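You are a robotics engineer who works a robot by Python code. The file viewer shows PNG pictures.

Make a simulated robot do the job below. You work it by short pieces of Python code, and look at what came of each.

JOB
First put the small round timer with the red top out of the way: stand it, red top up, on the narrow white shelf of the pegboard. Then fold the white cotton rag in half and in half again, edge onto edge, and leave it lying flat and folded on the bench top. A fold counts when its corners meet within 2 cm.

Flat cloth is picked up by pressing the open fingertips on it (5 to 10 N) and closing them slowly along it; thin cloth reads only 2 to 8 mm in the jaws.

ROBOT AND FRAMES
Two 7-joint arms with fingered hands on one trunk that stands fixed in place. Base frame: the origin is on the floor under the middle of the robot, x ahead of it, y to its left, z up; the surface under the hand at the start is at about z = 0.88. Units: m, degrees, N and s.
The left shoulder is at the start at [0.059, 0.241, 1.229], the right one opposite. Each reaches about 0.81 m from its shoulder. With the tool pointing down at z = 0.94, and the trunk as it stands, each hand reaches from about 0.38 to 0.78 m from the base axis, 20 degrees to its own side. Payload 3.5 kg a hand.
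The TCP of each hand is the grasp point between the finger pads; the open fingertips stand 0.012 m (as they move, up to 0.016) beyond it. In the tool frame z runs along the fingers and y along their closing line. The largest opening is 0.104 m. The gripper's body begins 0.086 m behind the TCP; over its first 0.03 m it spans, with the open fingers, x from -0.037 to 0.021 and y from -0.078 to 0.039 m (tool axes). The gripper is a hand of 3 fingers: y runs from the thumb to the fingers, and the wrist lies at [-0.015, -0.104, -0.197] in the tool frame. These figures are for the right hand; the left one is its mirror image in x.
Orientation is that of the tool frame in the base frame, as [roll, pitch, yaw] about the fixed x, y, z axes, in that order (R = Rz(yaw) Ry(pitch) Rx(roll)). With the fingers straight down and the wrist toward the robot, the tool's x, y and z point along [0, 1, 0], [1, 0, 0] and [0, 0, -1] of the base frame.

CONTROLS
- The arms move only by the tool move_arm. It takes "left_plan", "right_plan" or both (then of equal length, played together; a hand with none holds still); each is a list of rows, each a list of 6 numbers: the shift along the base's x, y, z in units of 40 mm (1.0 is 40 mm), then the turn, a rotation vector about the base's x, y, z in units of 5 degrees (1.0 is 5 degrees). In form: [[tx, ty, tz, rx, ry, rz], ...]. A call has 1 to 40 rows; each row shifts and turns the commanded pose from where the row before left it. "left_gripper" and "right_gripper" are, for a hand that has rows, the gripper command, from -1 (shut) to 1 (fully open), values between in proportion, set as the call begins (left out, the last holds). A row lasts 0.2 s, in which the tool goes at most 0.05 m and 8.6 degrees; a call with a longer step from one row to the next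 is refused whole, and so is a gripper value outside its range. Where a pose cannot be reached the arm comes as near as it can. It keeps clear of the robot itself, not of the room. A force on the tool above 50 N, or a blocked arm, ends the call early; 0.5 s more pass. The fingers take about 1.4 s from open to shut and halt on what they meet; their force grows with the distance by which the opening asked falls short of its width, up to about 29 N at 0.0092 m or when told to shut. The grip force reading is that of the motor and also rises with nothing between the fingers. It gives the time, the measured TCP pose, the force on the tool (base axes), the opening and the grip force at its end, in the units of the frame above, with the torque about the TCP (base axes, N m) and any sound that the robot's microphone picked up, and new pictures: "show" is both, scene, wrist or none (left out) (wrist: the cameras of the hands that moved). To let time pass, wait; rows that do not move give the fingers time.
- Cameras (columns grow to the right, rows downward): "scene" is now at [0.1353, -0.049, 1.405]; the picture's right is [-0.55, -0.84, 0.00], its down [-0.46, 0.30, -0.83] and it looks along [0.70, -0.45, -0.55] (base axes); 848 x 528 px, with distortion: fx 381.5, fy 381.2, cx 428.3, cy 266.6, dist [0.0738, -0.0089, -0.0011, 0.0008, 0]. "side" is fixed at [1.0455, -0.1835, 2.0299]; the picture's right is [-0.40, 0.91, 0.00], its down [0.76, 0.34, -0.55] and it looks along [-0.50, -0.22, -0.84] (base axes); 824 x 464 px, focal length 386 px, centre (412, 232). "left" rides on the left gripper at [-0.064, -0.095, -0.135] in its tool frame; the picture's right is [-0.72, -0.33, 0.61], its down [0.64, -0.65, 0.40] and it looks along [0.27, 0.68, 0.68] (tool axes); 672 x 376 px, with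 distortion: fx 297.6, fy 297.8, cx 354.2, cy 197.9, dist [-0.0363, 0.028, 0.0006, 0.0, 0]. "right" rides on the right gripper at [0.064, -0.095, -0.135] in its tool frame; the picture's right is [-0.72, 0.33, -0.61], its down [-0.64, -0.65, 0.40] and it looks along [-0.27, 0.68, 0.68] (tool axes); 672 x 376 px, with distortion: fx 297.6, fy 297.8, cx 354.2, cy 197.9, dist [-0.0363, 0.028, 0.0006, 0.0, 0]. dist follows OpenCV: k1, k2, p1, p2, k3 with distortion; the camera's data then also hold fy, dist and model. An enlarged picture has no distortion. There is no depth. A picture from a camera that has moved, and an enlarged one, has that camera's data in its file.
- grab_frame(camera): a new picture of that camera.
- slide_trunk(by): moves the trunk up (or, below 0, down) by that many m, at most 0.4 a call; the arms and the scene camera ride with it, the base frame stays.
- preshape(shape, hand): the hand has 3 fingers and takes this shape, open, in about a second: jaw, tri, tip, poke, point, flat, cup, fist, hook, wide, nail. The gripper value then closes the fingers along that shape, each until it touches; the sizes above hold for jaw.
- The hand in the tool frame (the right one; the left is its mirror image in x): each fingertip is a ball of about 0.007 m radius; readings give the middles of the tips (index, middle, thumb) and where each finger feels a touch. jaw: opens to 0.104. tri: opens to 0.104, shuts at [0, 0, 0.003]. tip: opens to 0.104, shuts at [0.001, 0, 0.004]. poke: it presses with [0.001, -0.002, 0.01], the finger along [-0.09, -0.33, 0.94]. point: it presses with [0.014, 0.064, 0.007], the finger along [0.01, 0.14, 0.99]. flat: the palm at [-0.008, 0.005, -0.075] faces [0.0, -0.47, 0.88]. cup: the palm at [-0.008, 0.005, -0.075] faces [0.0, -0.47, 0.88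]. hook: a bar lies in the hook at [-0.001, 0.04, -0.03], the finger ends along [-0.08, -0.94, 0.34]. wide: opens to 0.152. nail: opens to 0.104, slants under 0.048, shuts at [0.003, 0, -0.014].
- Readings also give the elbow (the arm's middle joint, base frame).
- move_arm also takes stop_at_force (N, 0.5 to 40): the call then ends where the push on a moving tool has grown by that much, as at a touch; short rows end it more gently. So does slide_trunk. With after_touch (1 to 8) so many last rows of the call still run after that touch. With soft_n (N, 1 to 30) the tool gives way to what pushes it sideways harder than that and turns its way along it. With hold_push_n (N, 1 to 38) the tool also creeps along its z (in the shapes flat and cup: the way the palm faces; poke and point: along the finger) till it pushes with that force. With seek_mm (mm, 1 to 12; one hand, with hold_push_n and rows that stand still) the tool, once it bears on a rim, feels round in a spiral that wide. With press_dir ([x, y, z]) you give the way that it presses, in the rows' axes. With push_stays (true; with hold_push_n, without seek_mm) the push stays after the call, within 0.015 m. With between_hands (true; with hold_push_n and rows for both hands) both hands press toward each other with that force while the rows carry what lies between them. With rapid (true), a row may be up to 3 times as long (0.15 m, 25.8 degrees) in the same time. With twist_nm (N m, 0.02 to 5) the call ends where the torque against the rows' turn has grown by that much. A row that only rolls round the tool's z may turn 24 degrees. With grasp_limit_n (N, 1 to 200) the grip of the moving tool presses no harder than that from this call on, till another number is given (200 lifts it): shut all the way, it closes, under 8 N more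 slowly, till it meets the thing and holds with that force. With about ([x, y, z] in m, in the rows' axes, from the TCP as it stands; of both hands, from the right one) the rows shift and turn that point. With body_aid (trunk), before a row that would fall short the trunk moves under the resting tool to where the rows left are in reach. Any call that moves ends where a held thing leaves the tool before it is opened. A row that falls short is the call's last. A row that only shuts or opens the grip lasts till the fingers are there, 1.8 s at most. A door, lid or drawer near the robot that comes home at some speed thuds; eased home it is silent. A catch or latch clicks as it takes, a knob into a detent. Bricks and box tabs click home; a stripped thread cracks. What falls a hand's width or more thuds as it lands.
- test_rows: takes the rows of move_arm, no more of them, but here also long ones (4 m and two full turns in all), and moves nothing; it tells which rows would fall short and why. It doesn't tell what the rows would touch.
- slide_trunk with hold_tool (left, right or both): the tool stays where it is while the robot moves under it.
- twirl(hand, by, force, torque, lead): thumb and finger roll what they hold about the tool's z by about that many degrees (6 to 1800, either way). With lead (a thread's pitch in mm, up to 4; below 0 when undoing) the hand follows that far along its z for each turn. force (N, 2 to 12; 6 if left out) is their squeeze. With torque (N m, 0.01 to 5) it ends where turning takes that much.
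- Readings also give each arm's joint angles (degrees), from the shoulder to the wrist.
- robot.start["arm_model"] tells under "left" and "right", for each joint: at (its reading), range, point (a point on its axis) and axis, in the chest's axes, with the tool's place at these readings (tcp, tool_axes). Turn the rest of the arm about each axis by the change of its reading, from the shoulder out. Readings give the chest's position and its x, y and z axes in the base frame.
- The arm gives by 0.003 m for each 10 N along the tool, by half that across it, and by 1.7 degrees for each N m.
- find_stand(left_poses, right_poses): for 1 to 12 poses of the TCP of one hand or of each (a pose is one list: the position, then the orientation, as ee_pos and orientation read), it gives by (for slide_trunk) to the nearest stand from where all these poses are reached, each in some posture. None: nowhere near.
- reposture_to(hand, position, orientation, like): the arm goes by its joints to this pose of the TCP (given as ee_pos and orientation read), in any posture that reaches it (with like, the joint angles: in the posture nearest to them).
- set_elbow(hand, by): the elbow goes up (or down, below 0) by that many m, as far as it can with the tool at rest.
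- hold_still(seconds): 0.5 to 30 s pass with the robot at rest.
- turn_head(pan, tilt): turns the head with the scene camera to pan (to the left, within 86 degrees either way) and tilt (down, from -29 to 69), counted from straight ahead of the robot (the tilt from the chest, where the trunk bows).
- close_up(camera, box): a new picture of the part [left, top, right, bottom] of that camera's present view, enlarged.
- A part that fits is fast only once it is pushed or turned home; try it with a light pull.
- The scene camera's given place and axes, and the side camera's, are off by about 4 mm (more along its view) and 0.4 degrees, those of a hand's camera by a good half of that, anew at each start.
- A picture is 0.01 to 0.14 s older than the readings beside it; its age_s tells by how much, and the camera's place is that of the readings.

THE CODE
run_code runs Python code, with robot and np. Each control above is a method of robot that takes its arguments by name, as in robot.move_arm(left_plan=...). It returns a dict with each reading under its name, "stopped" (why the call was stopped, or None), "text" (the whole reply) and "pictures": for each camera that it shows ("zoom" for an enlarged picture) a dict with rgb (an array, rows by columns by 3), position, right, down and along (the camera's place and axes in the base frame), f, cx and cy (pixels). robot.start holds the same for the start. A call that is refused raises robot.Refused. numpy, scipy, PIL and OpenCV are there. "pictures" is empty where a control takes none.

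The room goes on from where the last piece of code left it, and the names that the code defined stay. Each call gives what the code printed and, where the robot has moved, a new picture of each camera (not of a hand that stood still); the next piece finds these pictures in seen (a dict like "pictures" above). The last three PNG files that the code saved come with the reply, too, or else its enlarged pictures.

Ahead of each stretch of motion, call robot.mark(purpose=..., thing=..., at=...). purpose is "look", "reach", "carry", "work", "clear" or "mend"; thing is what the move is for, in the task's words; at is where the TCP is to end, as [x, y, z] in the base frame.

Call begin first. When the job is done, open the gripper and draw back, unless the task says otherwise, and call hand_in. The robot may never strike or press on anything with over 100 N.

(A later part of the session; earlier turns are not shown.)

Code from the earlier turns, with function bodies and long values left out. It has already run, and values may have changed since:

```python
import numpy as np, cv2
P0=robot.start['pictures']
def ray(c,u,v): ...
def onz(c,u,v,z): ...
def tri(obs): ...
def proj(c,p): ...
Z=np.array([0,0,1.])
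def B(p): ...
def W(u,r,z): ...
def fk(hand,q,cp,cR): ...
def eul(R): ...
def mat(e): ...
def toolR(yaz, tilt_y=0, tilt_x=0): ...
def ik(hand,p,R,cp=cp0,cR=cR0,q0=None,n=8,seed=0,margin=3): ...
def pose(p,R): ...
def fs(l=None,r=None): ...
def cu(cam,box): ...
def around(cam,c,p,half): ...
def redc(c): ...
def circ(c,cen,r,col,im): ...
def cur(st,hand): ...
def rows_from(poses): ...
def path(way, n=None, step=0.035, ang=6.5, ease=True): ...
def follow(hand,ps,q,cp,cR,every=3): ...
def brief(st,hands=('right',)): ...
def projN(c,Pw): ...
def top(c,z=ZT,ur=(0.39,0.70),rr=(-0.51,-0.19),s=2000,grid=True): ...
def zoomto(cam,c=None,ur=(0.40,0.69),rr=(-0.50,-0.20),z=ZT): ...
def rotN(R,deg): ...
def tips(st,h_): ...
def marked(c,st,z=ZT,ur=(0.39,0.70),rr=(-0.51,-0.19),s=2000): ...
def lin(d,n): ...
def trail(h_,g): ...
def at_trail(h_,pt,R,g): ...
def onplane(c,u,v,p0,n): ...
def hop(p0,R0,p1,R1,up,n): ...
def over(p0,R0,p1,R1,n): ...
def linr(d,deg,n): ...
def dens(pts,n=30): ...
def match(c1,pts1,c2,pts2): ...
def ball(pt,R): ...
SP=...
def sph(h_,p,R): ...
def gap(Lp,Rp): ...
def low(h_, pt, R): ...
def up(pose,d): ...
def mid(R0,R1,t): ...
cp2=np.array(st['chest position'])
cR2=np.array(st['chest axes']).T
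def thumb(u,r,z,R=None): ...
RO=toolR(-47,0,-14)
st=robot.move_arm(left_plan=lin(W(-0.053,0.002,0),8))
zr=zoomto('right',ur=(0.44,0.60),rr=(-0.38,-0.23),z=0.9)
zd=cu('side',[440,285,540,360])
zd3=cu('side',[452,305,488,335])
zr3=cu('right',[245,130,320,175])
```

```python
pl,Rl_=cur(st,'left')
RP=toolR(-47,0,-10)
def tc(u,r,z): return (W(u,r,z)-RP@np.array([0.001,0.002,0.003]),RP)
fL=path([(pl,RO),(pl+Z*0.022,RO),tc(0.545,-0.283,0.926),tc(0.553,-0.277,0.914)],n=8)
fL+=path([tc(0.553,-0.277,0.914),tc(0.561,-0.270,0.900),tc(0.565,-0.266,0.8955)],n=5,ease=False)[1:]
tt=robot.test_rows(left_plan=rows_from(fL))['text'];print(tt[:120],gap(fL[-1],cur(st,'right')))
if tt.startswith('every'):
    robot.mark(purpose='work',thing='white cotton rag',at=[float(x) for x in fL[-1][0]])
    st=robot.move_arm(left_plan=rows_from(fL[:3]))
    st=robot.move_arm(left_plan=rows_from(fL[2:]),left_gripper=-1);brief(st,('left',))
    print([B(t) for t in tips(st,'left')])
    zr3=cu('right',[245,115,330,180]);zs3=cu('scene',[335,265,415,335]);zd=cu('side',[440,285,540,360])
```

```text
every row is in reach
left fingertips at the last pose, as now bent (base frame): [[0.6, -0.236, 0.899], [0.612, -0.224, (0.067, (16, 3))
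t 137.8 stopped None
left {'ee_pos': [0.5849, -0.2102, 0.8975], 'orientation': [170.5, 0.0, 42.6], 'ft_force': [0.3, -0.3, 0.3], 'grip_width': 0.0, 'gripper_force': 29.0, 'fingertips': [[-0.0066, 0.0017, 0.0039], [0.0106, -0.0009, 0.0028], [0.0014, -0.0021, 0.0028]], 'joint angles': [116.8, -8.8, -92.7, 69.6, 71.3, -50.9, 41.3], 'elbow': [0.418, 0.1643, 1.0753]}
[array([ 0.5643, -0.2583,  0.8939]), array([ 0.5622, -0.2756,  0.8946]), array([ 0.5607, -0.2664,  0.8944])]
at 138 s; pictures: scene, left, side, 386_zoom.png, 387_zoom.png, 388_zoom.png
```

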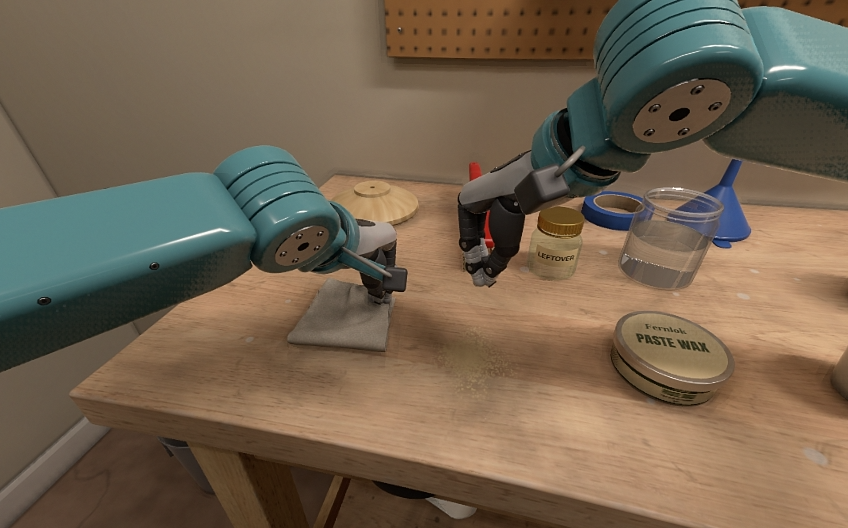

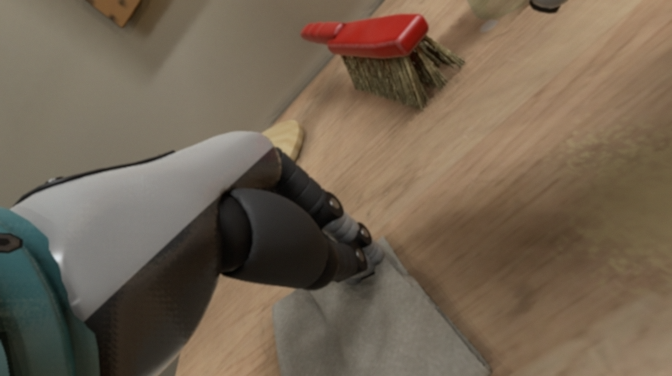

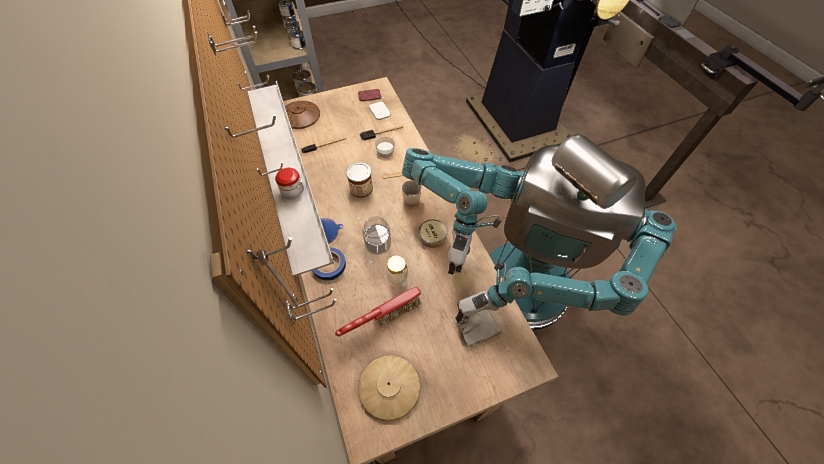

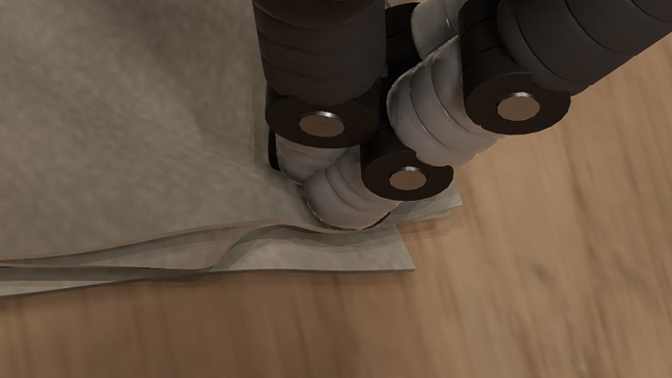

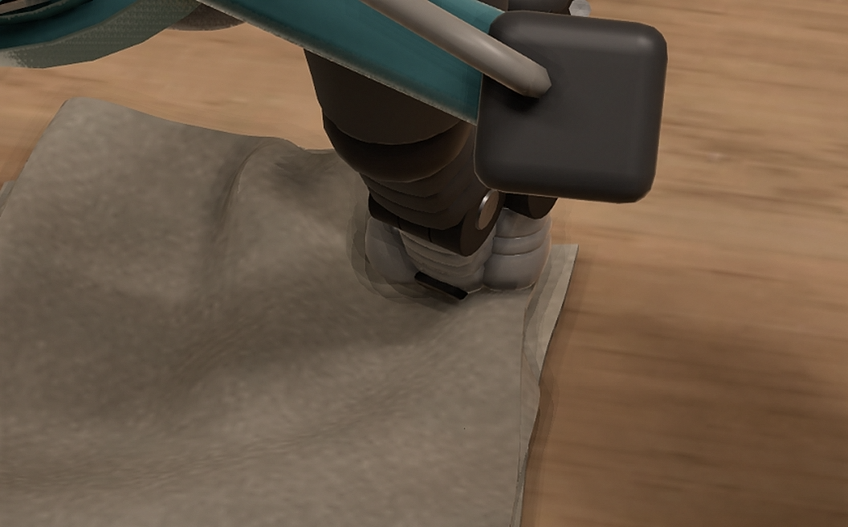

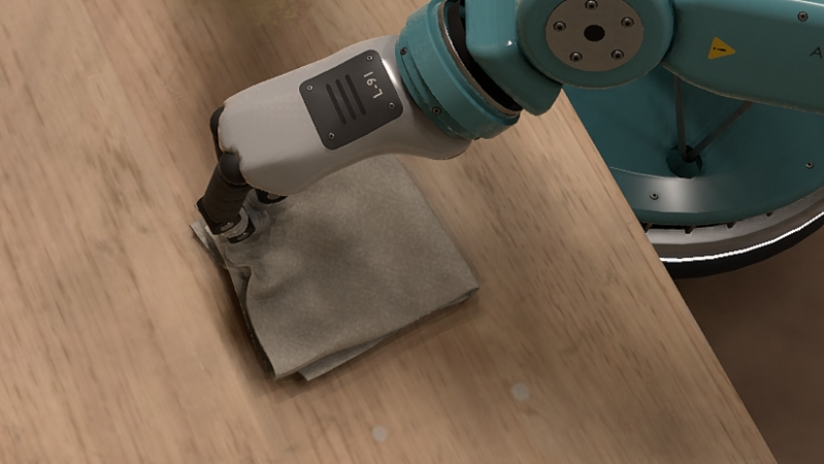

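```python
st=robot.move_arm(left_plan=[[0]*6]*5,hold_push_n=4,press_dir=[0,0,-1]);brief(st,('left',))
print([B(t) for t in tips(st,'left')])
pl,Rl_=cur(st,'left')
fL=path([(pl,RP),(pl+Z*0.022,RP),tc(0.515,-0.322,0.922)],n=7)
st=robot.move_arm(left_plan=rows_from(fL));brief(st,('left',))
zd3=cu('side',[450,303,500,350]);zr3=cu('right',[245,120,325,175]);zs=cu('scene',[265,260,405,370])
```

```text
t 139.1 stopped None
left {'ee_pos': [0.5841, -0.2114, 0.8954], 'orientation': [170.4, 0.0, 42.6], 'ft_force': [0.1, -0.2, 4.4], 'mean force': [-0.31, 0.09, 1.68], 'grip_width': 0.0, 'gripper_force': 29.0, 'fingertips': [[-0.0064, -0.0002, 0.0029], [0.0121, -0.0009, 0.0034], [0.002, 0.0009, 0.0019]], 'joint angles': [116.5, -8.7, -92.9, 69.9, 70.6, -50.6, 41.8], 'elbow': [0.4193, 0.1657, 1.0729]}
[array([ 0.5625, -0.2571,  0.8925]), array([ 0.5627, -0.2756,  0.8919]), array([ 0.5638, -0.2655,  0.8937])]
t 141.0 stopped None
left {'ee_pos': [0.588, -0.1336, 0.9214], 'orientation': [170.4, 0.0, 42.6], 'ft_force': [-0.8, 0.2, -0.1], 'grip_width': 0.0, 'gripper_force': 29.1, 'fingertips': [[-0.0036, 0.0048, 0.0048], [0.0096, 0.0019, 0.0035], [0.0019, -0.0002, 0.0018]], 'joint angles': [118.3, 5.9, -90.7, 84.6, 72.2, -52.9, 40.8], 'elbow': [0.425, 0.2444, 1.0876]}
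at 141 s; pictures: scene, left, side, 392_zoom.png, 393_zoom.png, 394_zoom.png
```

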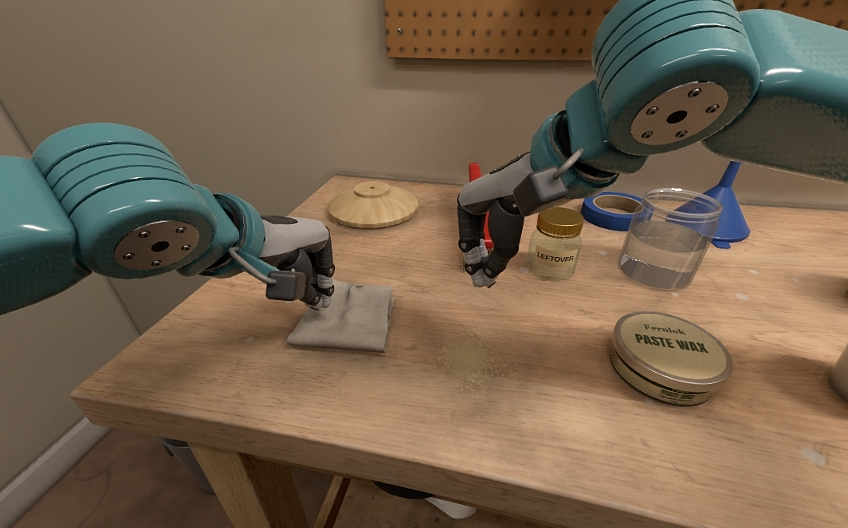

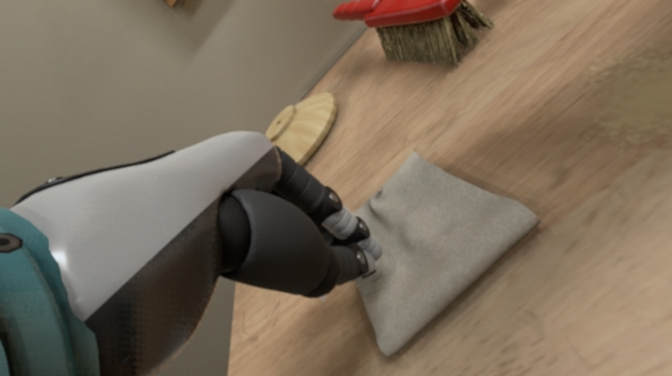

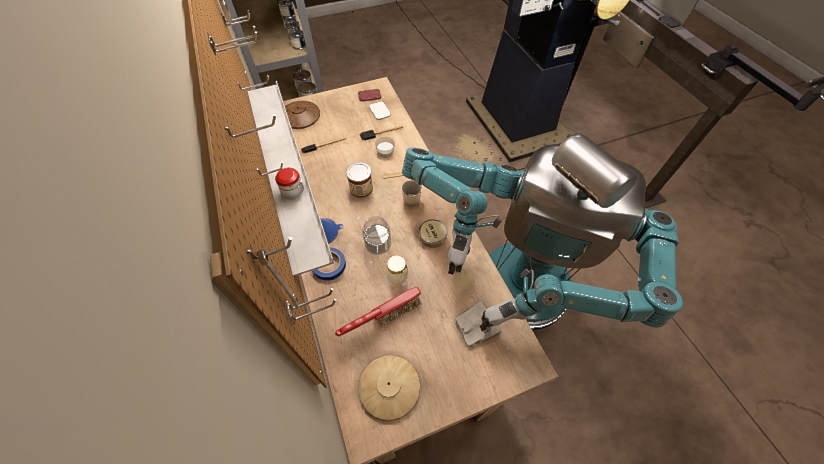

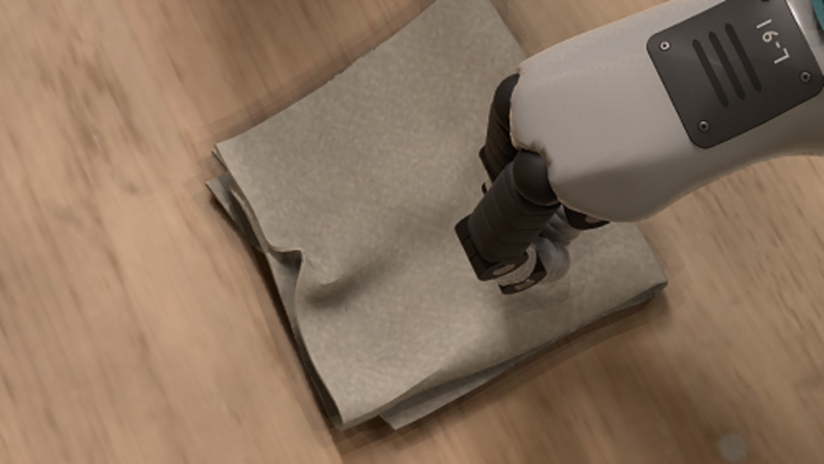

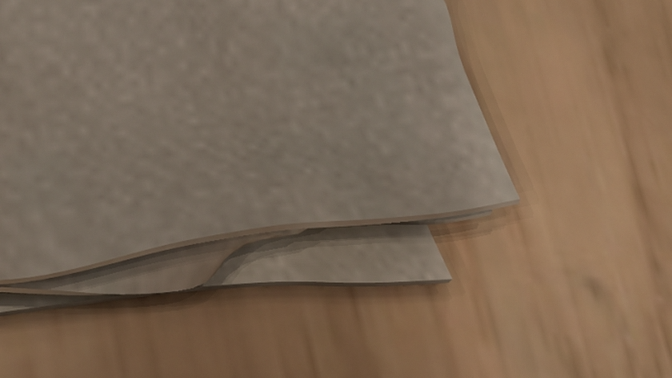

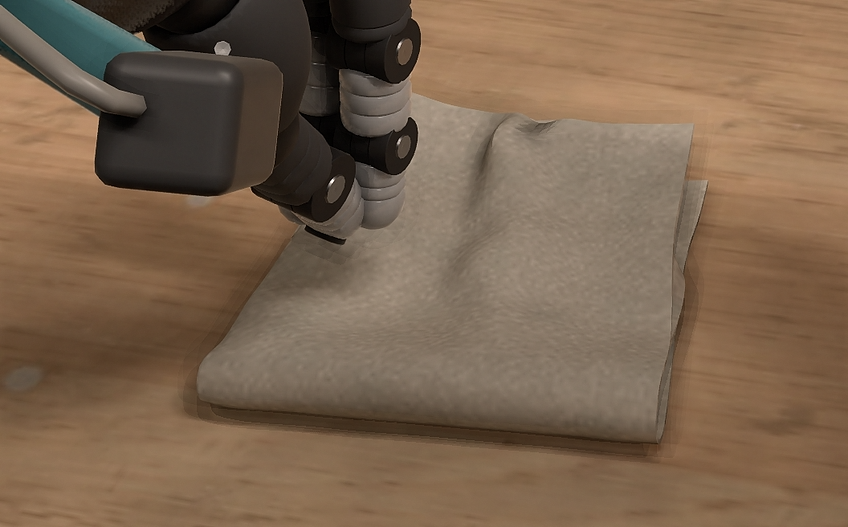

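```python
zr=zoomto('right',ur=(0.44,0.60),rr=(-0.38,-0.23),z=0.9);zd4=cu('side',[452,312,472,329])
for n,o in dict(top=[(zr3,519,201),(zd3,216,144),(zs,692,123)],bottom=[(zr3,451,280),(zd3,212,152),(zs,707,181)]).items():
    p,res=tri(o);print(n,B(p),res)
print('second',B(onz(zd3,206,183,0.8835)),'third',B(onz(zd3,222,178,0.886)))
print('topL',B(onz(zd3,343,425,0.893)),'lowL',B(onz(zd3,397,430,0.885)))
```

```text
top [ 0.5887 -0.2563  0.8963] [0.0013, 0.0021, 0.0024]
bottom [ 0.5864 -0.2525  0.8782] [0.0012, 0.002, 0.002]
second [ 0.5947 -0.2609  0.8835] third [ 0.59  -0.262  0.886]
topL [ 0.5901 -0.347   0.893 ] lowL [ 0.5737 -0.3524  0.885 ]
at 144 s; pictures: 397_zoom.png, 398_zoom.png
```

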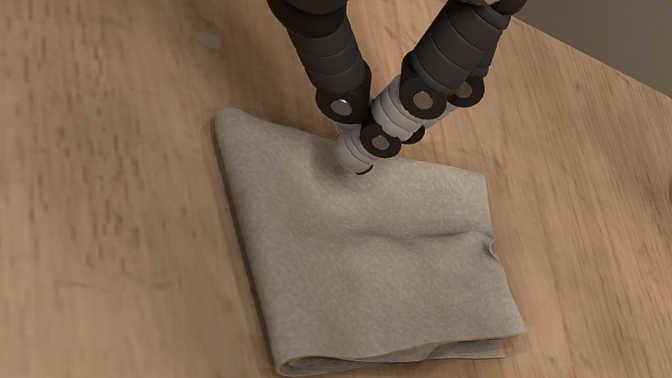

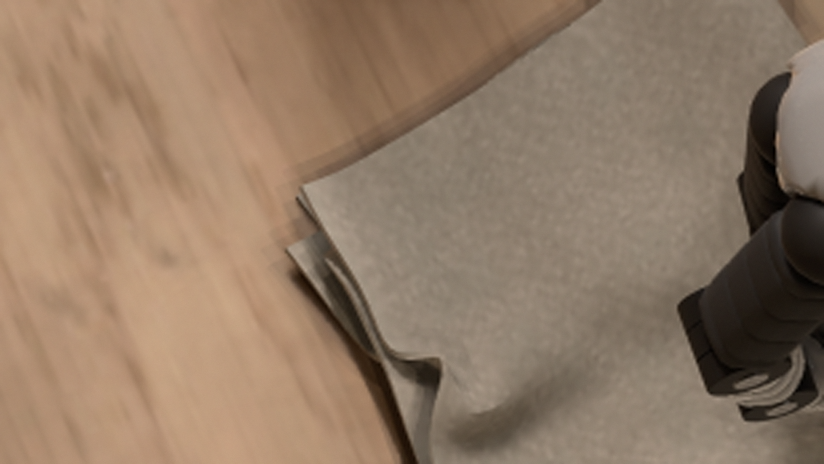

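```python
pl,Rl_=cur(st,'left');print(B(pl))
a1=tc(0.515,-0.331,0.8965);a2=tc(0.497,-0.333,0.896)
fL=path([(pl,RP),tc(0.516,-0.33,0.906),a1],n=4,ease=False)+path([a1,a2],n=5,ease=False)[1:]
robot.mark(purpose='work',thing='white cotton rag',at=[float(x) for x in a2[0]])
st=robot.move_arm(left_plan=rows_from(fL));brief(st,('left',))
print([B(t) for t in tips(st,'left')])
zd3=cu('side',[450,303,500,350]);zr=zoomto('right',ur=(0.44,0.60),rr=(-0.38,-0.23),z=0.9);zs=cu('scene',[265,260,405,370])
```

```text
[ 0.5102 -0.3213  0.9214]
t 145.8 stopped None
left {'ee_pos': [0.5858, -0.1162, 0.899], 'orientation': [170.4, 0.0, 42.6], 'ft_force': [0.0, 0.1, 0.3], 'grip_width': 0.0, 'gripper_force': 28.9, 'fingertips': [[-0.0059, -0.0024, 0.0029], [0.0125, 0.002, 0.0051], [0.0014, 0.005, 0.0014]], 'joint angles': [116.1, 9.7, -91.6, 89.4, 68.9, -52.1, 42.6], 'elbow': [0.4255, 0.2608, 1.0741]}
[array([ 0.4943, -0.3262,  0.8957]), array([ 0.4997, -0.3444,  0.8943]), array([ 0.5016, -0.3332,  0.8985])]
at 146 s; pictures: scene, left, side, 400_zoom.png, 402_zoom.png, 403_zoom.png
```

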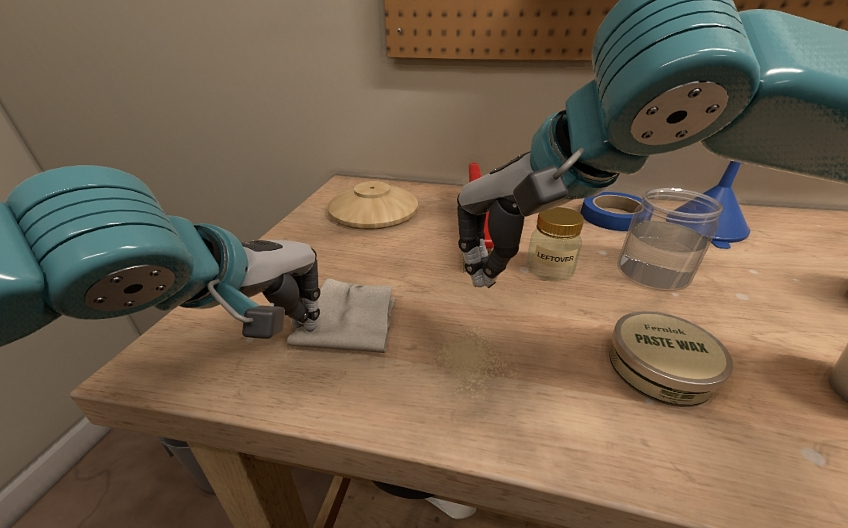

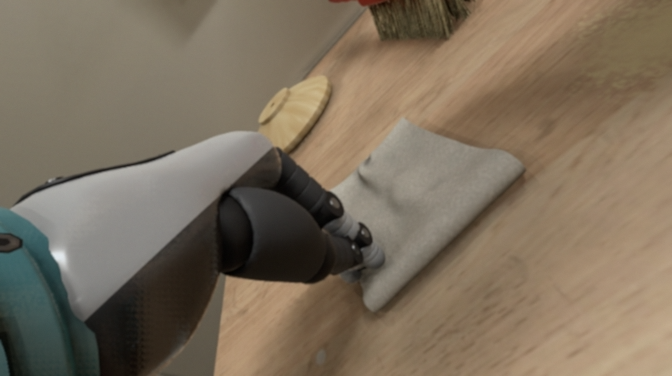

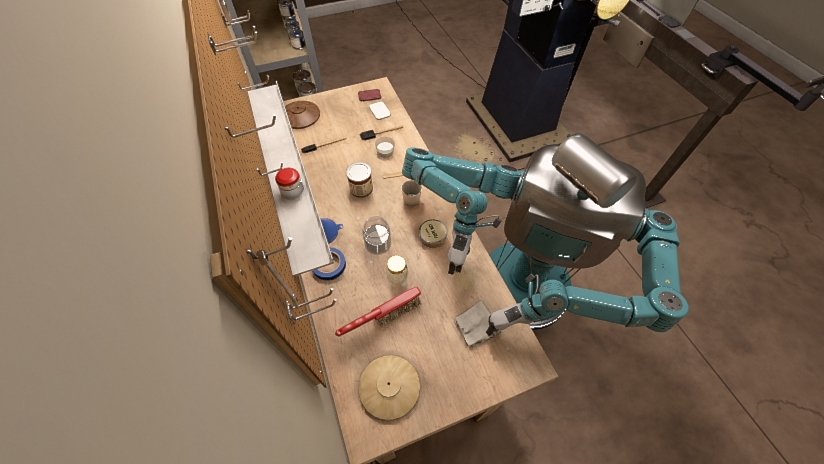

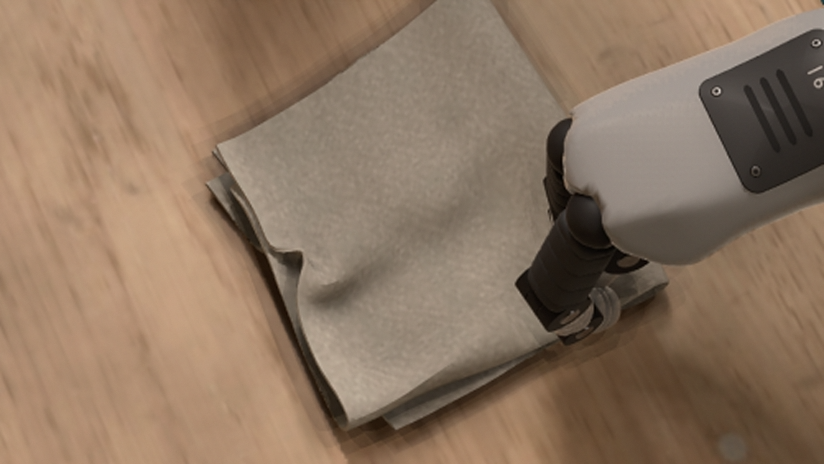

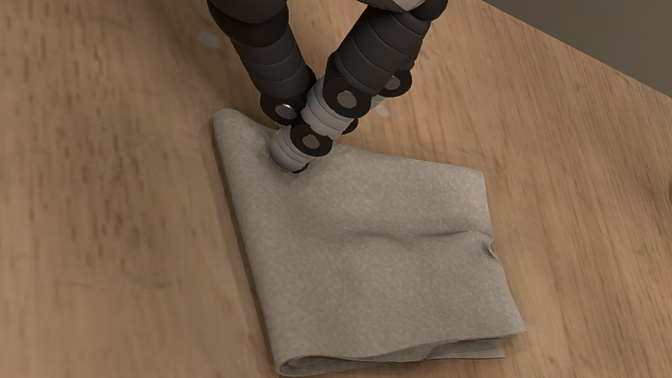

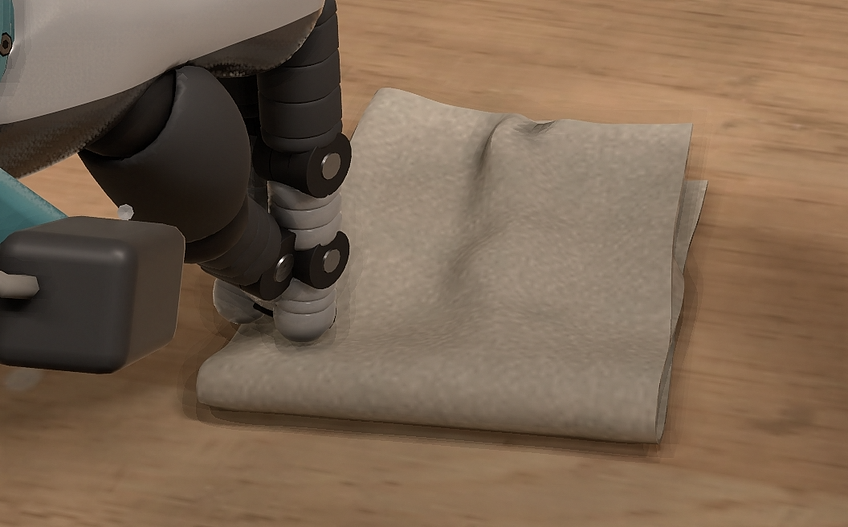

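```python
st=robot.move_arm(left_plan=lin(W(-0.002,0.0005,-0.0015),1)+lin(W(-0.007,0.001,0),3));brief(st,('left',))
print([B(t) for t in tips(st,'left')])
zd3=cu('side',[450,303,500,350]);zr=zoomto('right',ur=(0.44,0.60),rr=(-0.38,-0.23),z=0.9);zs=cu('scene',[265,260,405,370])
```

```text
t 149.3 stopped None
left {'ee_pos': [0.5788, -0.1092, 0.8968], 'orientation': [170.4, 0.0, 42.6], 'ft_force': [0.7, 0.5, -0.6], 'grip_width': 0.0, 'gripper_force': 29.5, 'fingertips': [[-0.0059, -0.0024, 0.0029], [0.0125, 0.002, 0.0051], [0.0014, 0.005, 0.0014]], 'joint angles': [117.4, 11.1, -92.9, 92.5, 68.5, -51.6, 45.1], 'elbow': [0.4257, 0.2717, 1.077]}
[array([ 0.4844, -0.3262,  0.8935]), array([ 0.4898, -0.3444,  0.8921]), array([ 0.4917, -0.3332,  0.8963])]
at 150 s; pictures: scene, left, side, 406_zoom.png, 408_zoom.png, 409_zoom.png
```

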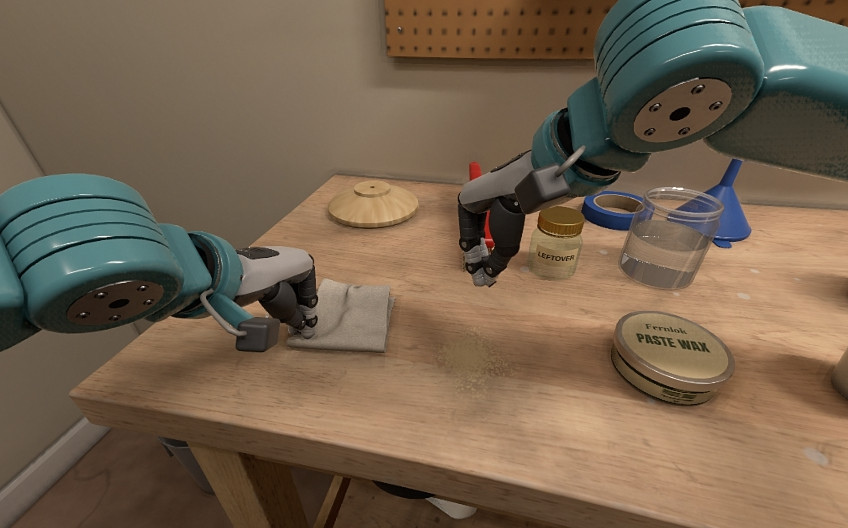

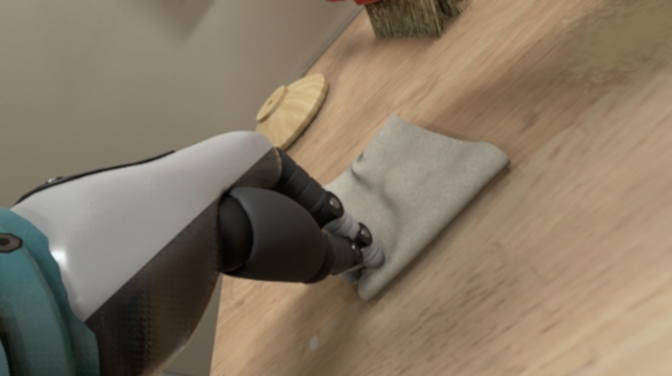

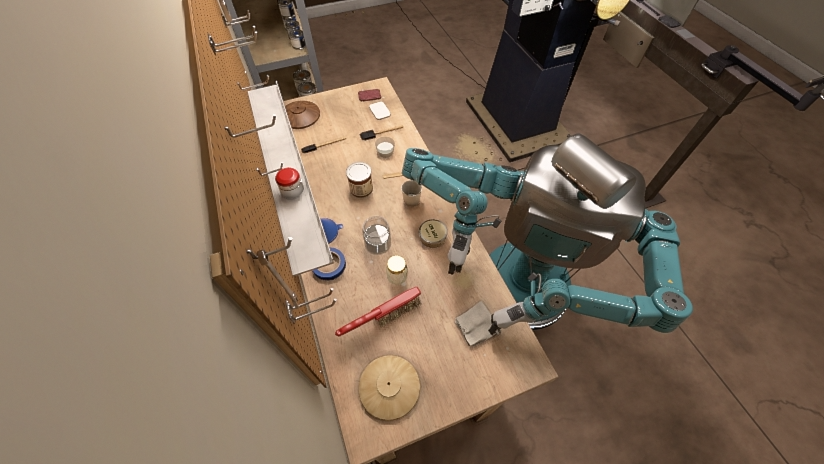

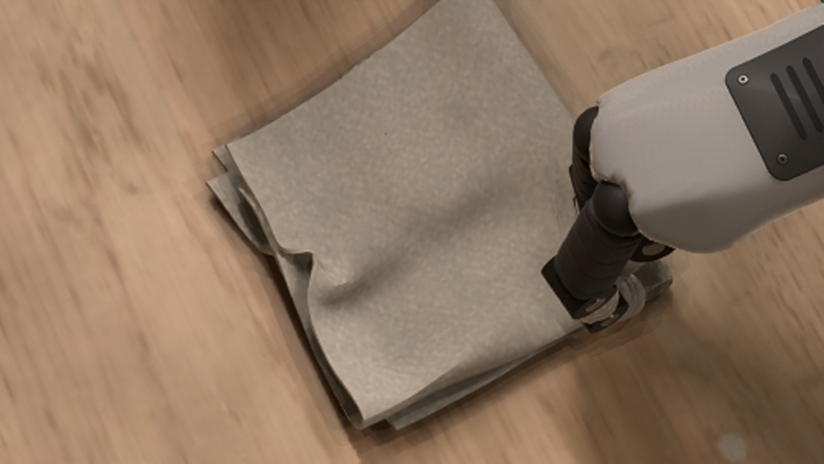

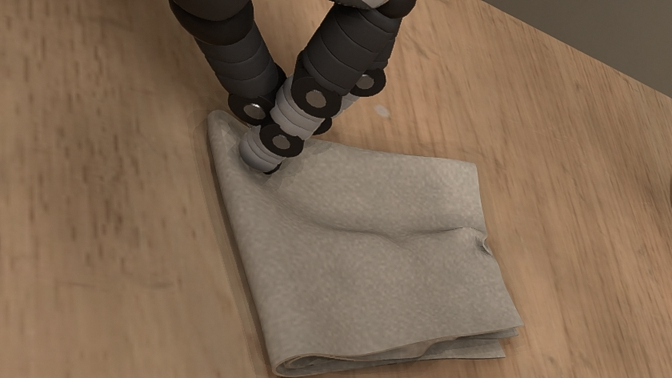

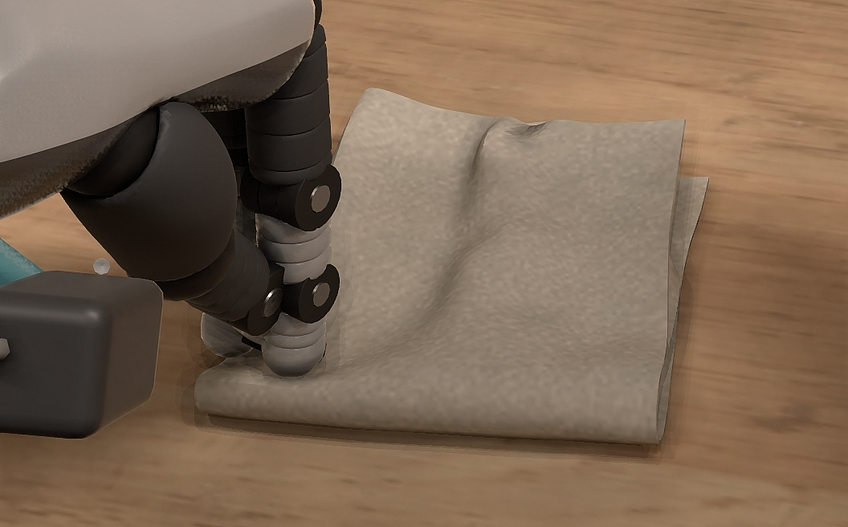

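```python
pl,Rl_=cur(st,'left')
c1=tc(0.581,-0.2675,0.897)
fL=path([(pl,RP),(pl+Z*0.022,RP),tc(0.575,-0.272,0.924),tc(0.581,-0.2675,0.913)],n=9)+[tc(0.581,-0.2675,z) for z in (0.908,0.903,0.899,0.897)]
tt=robot.test_rows(left_plan=rows_from(fL))['text'];print(tt[:120],gap(fL[-1],cur(st,'right')))
if tt.startswith('every'):
    robot.mark(purpose='work',thing='white cotton rag',at=[float(x) for x in c1[0]])
    st=robot.move_arm(left_plan=rows_from(fL));print([B(t) for t in tips(st,'left')])
    st=robot.move_arm(left_plan=[[0]*6]*6,hold_push_n=4,press_dir=[0,0,-1]);brief(st,('left',));print([B(t) for t in tips(st,'left')])
    pl,Rl_=cur(st,'left')
    cl=(W(0.50,-0.40,0.97),RP)
    robot.mark(purpose='clear',thing='white cotton rag',at=[float(x) for x in cl[0]])
    st=robot.move_arm(left_plan=rows_from(path([(pl,RP),(pl+Z*0.03,RP),cl],n=9)));brief(st,('left',))
    zd3=cu('side',[450,303,510,353]);zr3=cu('right',[240,115,330,175]);zs=cu('scene',[275,265,410,365])
```

```text
every row is in reach
left fingertips at the last pose, as now bent (base frame): [[0.592, -0.225, 0.899], [0.608, -0.21 (0.0614, (20, 16))
[array([ 0.5771, -0.2574,  0.8964]), array([ 0.5841, -0.2751,  0.8957]), array([ 0.5843, -0.2654,  0.8998])]
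t 156.3 stopped None
left {'ee_pos': [0.5966, -0.2215, 0.8941], 'orientation': [170.4, 0.0, 42.6], 'ft_force': [-0.3, -0.9, 3.6], 'mean force': [0.11, 0.2, 0.68], 'grip_width': 0.0, 'gripper_force': 29.3, 'fingertips': [[-0.0062, -0.0014, 0.002], [0.0111, 0.0037, 0.0054], [0.0014, 0.005, 0.0014]], 'joint angles': [114.4, -12.1, -91.2, 62.6, 71.5, -50.4, 36.6], 'elbow': [0.4126, 0.1474, 1.0673]}
[array([ 0.5772, -0.2591,  0.8919]), array([ 0.5835, -0.2761,  0.8894]), array([ 0.5837, -0.2664,  0.8936])]
t 158.6 stopped None
left {'ee_pos': [0.634, -0.0721, 0.9696], 'orientation': [170.4, 0.1, 42.6], 'ft_force': [0.8, 0.0, 0.1], 'grip_width': 0.0, 'gripper_force': 29.2, 'fingertips': [[-0.0046, -0.0024, 0.0027], [0.0127, 0.0043, 0.005], [0.0045, 0.0052, -0.0008]], 'joint angles': [118.4, 12.7, -83.7, 78.5, 81.8, -56.9, 23.5], 'elbow': [0.4225, 0.2811, 1.09]}
at 159 s; pictures: scene, left, side, 415_zoom.png, 416_zoom.png, 417_zoom.png
```

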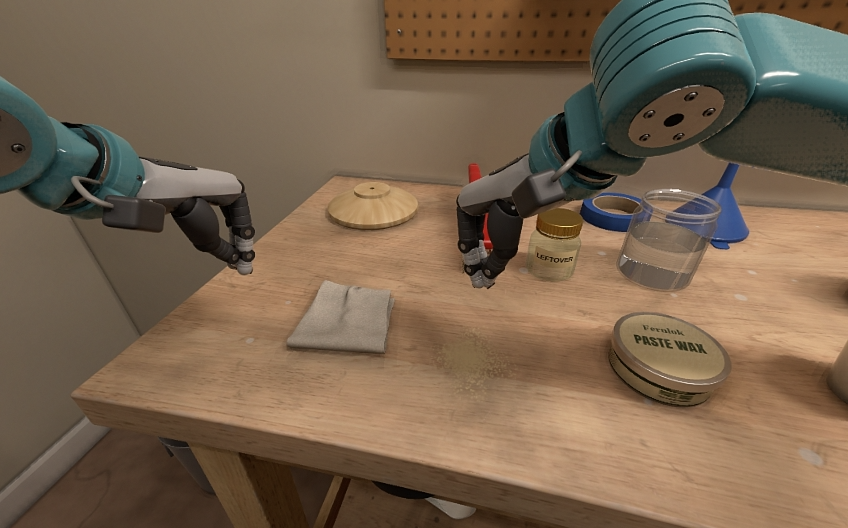

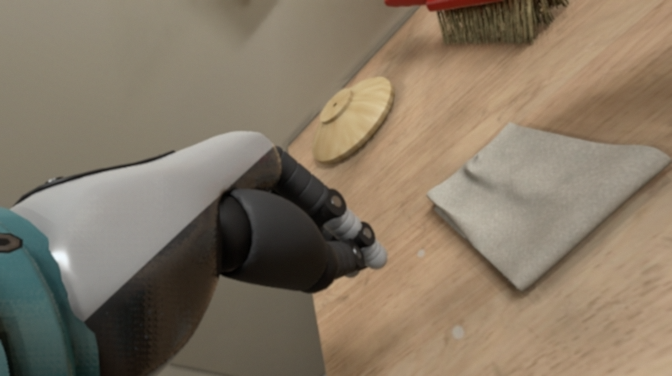

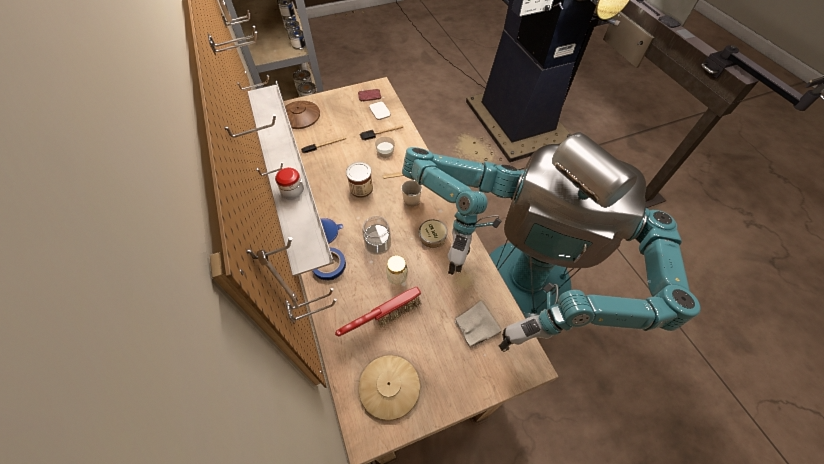

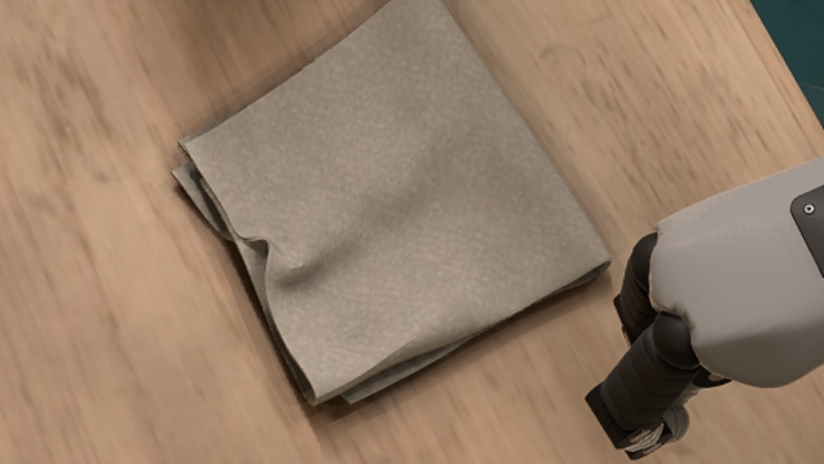

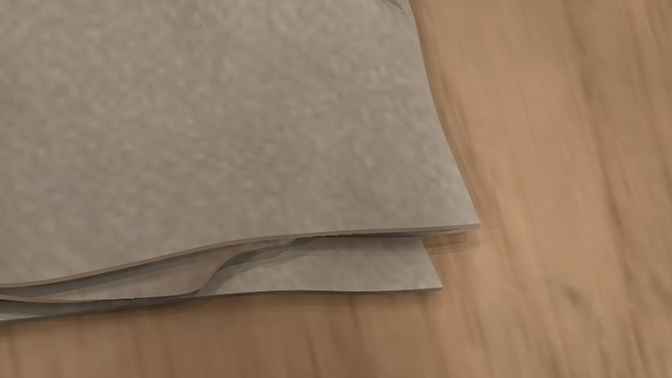

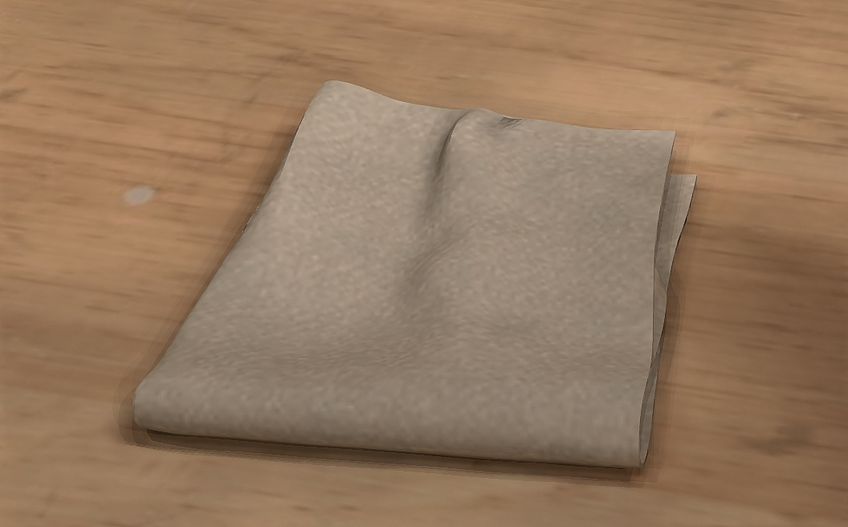

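```python
zd4=cu('side',[452,312,472,329]);zl=cu('left',[400,105,580,300]);zr=zoomto('right',ur=(0.44,0.60),rr=(-0.38,-0.23),z=0.9)
C={}
for n,o in dict(top=[(zr3,480,225),(zd3,183,143),(zs,675,131)],bottom=[(zr3,442,288),(zd3,178,141),(zs,696,175)],second=[(zr3,479,229),(zd3,171,172)],topL=[(zd3,314,401),(zs,331,81)],dent=[(zd3,268,243),(zs,470,109)]).items():
    p,res=tri(o);C[n]=p;print(n,B(p),res)
C['lowL']=onz(zd3,351,403,0.885);print(B(C['lowL']),'third edge',B(onz(zd3,199,177,0.887)))
for a_,b_ in (('top','bottom'),('top','second'),('second','bottom'),('topL','lowL')): print(a_,b_,round(np.linalg.norm((C[a_]-C[b_])[:2]),4),round(np.linalg.norm(C[a_]-C[b_]),4))
```

```text
top [ 0.5878 -0.2575  0.8909] [0.0013, 0.0024, 0.0024]
bottom [ 0.5862 -0.2523  0.8787] [0.0011, 0.0022, 0.0022]
second [ 0.5938 -0.2611  0.8818] [0.0012, 0.0012]
topL [ 0.586  -0.3512  0.8952] [0.0019, 0.0019]
dent [ 0.5771 -0.3043  0.901 ] [0.0058, 0.0058]
[ 0.5737 -0.352   0.885 ] third edge [ 0.5879 -0.2667  0.887 ]
top bottom 0.0055 0.0133
top second 0.0071 0.0115
second bottom 0.0117 0.0121
topL lowL 0.0123 0.016
at 161 s; pictures: 419_zoom.png, 420_zoom.png, 422_zoom.png
```

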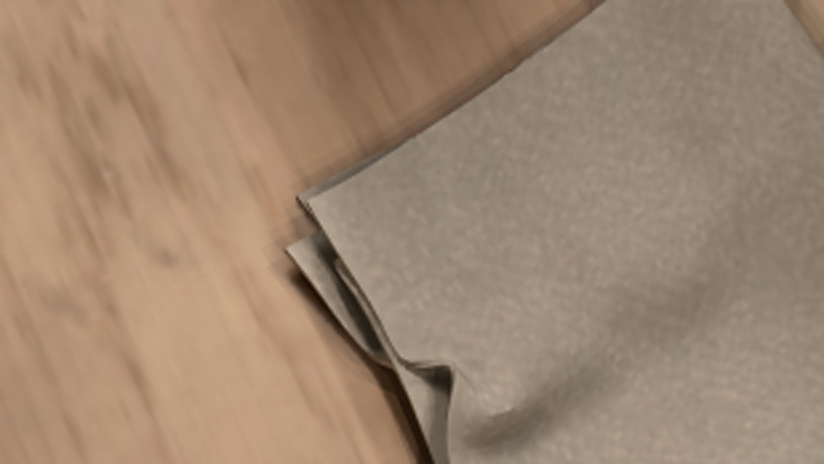

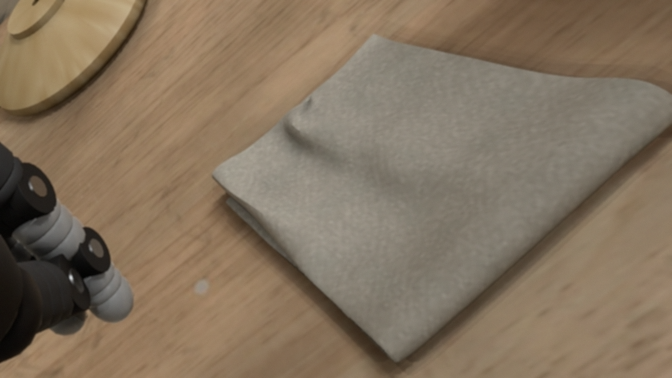

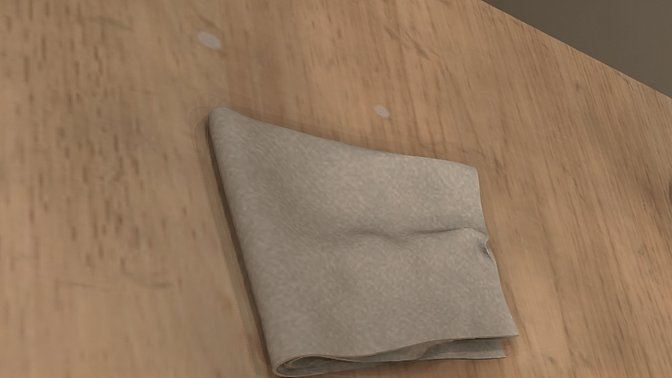

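```python
pr,Rr_=cur(st,'right');c0=robot.grab_frame(camera='right')['pictures']['right']
def camat(p,R):
    c=dict(c0);M=R@Rr_.T;c['position']=p+M@(c0['position']-pr)
    for k in('right','down','along'): c[k]=M@c0[k]
    return c
K3=W(0.58,-0.264,0.885)
for az,lean,u,r,z in ((0,25,0.57,-0.14,0.915),(20,25,0.56,-0.14,0.915),(25,30,0.55,-0.15,0.915),(10,30,0.58,-0.16,0.915),(0,35,0.59,-0.17,0.915)):
    R=rotN(toolR(az),lean);p=W(u,r,z);c=camat(p,R);d=B(c['position'])-B(K3)
    s=sph('right',p,R);lo=(s[:,2]-SP[:,3]).min()
    dj=(np.linalg.norm(s-W(0.699,-0.0485,0.945),axis=1)-SP[:,3]-0.035).min();db=(np.linalg.norm(s-W(0.665,-0.146,0.915),axis=1)-SP[:,3]-0.03).min()
    fR=path([(pr,Rr_),(p,R)])
    print(az,lean,'elev',round(np.degrees(np.arctan2(d[2],d[1]))),'px',proj(c,K3).round(),round(lo,3),round(dj,3),round(db,3),robot.test_rows(right_plan=rows_from(fR))['text'][:60])
    o=follow('right',fR[::3]+fR[-1:],st['right_joint angles'],cp2,cR2,every=50);print('   elbow',B(o[-1][1][3]),'wrist',B(o[-1][1][5]))
```

```text
0 25 elev 36 px [272. 170.] 0.903 0.075 0.03 every row is in reach
right fingertips at the last pose, as 
0 0.0 [140.  74. -91. 134.  85. -87.  60.] elb [ 0.224 -0.522  1.083] wr [ 0.365 -0.296  1.166]
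3 0.0 [ 131.   96. -103.  139.   66.  -50.   59.] elb [ 0.127 -0.543  1.016] wr [ 0.348 -0.377  1.06 ]
   elbow [0.474  0.294  1.0161] wrist [0.5124 0.0202 1.0602]
20 25 elev 29 px [315. 184.] 0.905 0.084 0.047 every row is in reach
right fingertips at the last pose, as 
0 0.0 [140.  74. -91. 134.  85. -87.  60.] elb [ 0.224 -0.522  1.083] wr [ 0.365 -0.296  1.166]
3 0.0 [ 131.   99. -104.  134.   84.  -39.   25.] elb [ 0.114 -0.542  1.01 ] wr [ 0.354 -0.403  1.052]
   elbow [0.4645 0.3026 1.0098] wrist [0.535  0.035  1.0522]
25 30 elev 26 px [328. 207.] 0.905 0.088 0.058 every row is in reach
right fingertips at the last pose, as 
0 0.0 [140.  74. -91. 134.  85. -87.  60.] elb [ 0.224 -0.522  1.083] wr [ 0.365 -0.296  1.166]
3 0.0 [ 130.  100. -107.  135.   87.  -31.   17.] elb [ 0.109 -0.542  1.006] wr [ 0.351 -0.405  1.035]
   elbow [0.46   0.3064 1.0065] wrist [0.5347 0.0381 1.0352]
10 30 elev 32 px [282. 196.] 0.904 0.07 0.026 every row is in reach
right fingertips at the last pose, as 
0 0.0 [140.  74. -91. 134.  85. -87.  60.] elb [ 0.224 -0.522  1.083] wr [ 0.365 -0.296  1.166]
3 0.0 [ 128.   96. -105.  133.   70.  -35.   46.] elb [ 0.13  -0.543  1.016] wr [ 0.366 -0.395  1.041]
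   elbow [0.4758 0.2922 1.016 ] wrist [0.5388 0.0205 1.0407]
0 35 elev 35 px [260. 212.] 0.903 0.063 0.015 every row is in reach
right fingertips at the last pose, as 
0 0.0 [140.  74. -91. 134.  85. -87.  60.] elb [ 0.224 -0.522  1.083] wr [ 0.365 -0.296  1.166]
3 0.0 [ 127.   94. -106.  134.   56.  -35.   68.] elb [ 0.136 -0.543  1.018] wr [ 0.368 -0.387  1.031]
   elbow [0.4805 0.2875 1.0177] wrist [0.534 0.013 1.031]
at 163 s; pictures: scene, side
```

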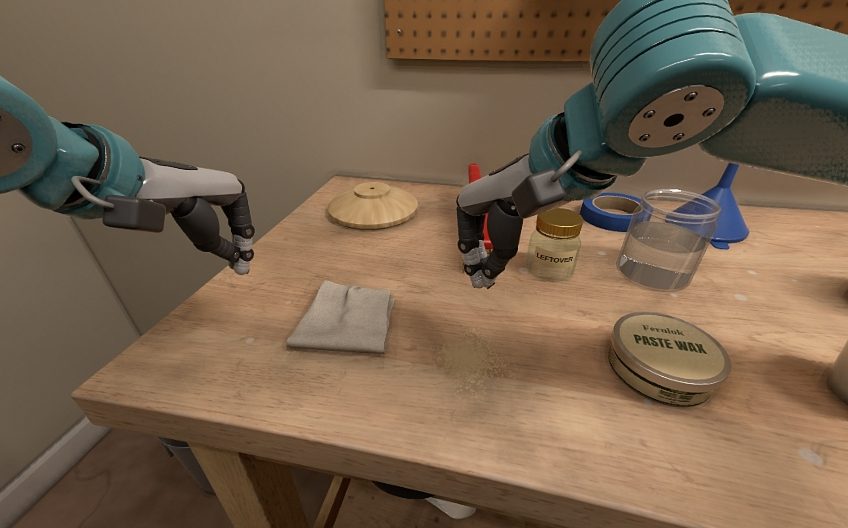

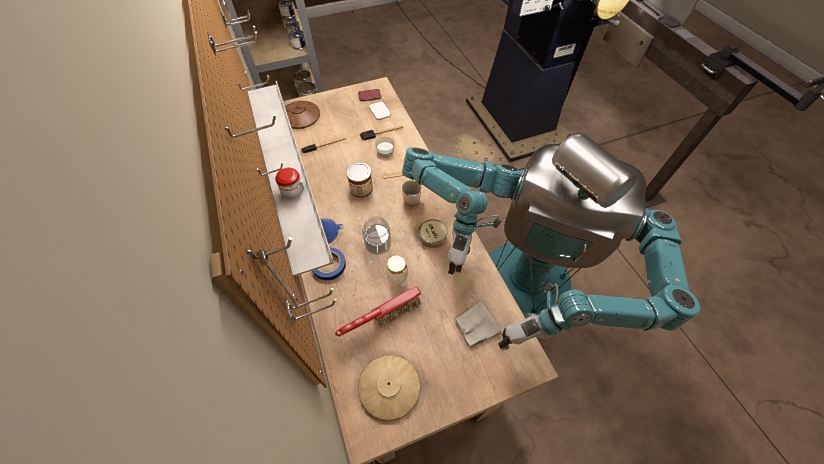

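```python
cup,res=tri([(P0['scene'],709,413),(P0['side'],411,187)]);print('cup rim',B(cup),res)
can,res=tri([(P0['scene'],766,328),(P0['side'],359,172)]);print('can top',B(can),res)
for az,lean,u,r,z in ((12,20,0.565,-0.14,0.915),(15,20,0.55,-0.135,0.912),(15,22,0.55,-0.16,0.912),(20,22,0.54,-0.16,0.912)):
    R=rotN(toolR(az),lean);p=W(u,r,z);c=camat(p,R);d=B(c['position'])-B(K3)
    fR=path([(pr,Rr_),(p,R)])
    o=follow('right',fR[::3]+fR[-1:],st['right_joint angles'],cp2,cR2,every=50);pts=o[-1][1]
    seg=np.vstack([np.linspace(pts[1],pts[3],15),np.linspace(pts[3],pts[5],15)])
    hd=np.maximum(np.linalg.norm((seg-cup)[:,:2],axis=1)-0.04,0);cl_=np.hypot(hd,seg[:,2]-cup[2]).min()-0.065
    print(az,lean,'elev',round(np.degrees(np.arctan2(d[2],d[1]))),'px',proj(c,K3).round(),'elbow',B(pts[3]),'cup clearance',round(cl_,3))
```

```text
cup rim [0.5423 0.243  0.9398] [0.0017, 0.0017]
can top [0.703  0.3597 0.9714] [0.0031, 0.0031]
0 0.0 [140.  74. -91. 134.  85. -87.  60.] elb [ 0.224 -0.522  1.083] wr [ 0.365 -0.296  1.166]
3 0.0 [ 131.   95. -101.  135.   77.  -49.   40.] elb [ 0.134 -0.543  1.02 ] wr [ 0.359 -0.384  1.069]
12 20 elev 34 px [302. 166.] elbow [0.4789 0.2892 1.0197] cup clearance 0.022
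0 0.0 [140.  74. -91. 134.  85. -87.  60.] elb [ 0.224 -0.522  1.083] wr [ 0.365 -0.296  1.166]
3 0.0 [ 131.   97. -102.  138.   78.  -48.   37.] elb [ 0.124 -0.543  1.015] wr [ 0.347 -0.382  1.065]
15 20 elev 32 px [321. 167.] elbow [0.4714 0.2965 1.0149] cup clearance 0.021
0 0.0 [140.  74. -91. 134.  85. -87.  60.] elb [ 0.224 -0.522  1.083] wr [ 0.365 -0.296  1.166]
3 0.0 [ 129.   93. -102.  137.   72.  -45.   43.] elb [ 0.145 -0.543  1.024] wr [ 0.361 -0.368  1.059]
15 22 elev 34 px [325. 187.] elbow [0.4866 0.281  1.0236] cup clearance 0.023
0 0.0 [140.  74. -91. 134.  85. -87.  60.] elb [ 0.224 -0.522  1.083] wr [ 0.365 -0.296  1.166]
3 0.0 [ 129.   93. -102.  137.   76.  -43.   36.] elb [ 0.142 -0.543  1.022] wr [ 0.358 -0.369  1.058]
20 22 elev 33 px [341. 195.] elbow [0.4842 0.2836 1.0221] cup clearance 0.022
at 163 s; pictures: none, as the robot has not moved
```

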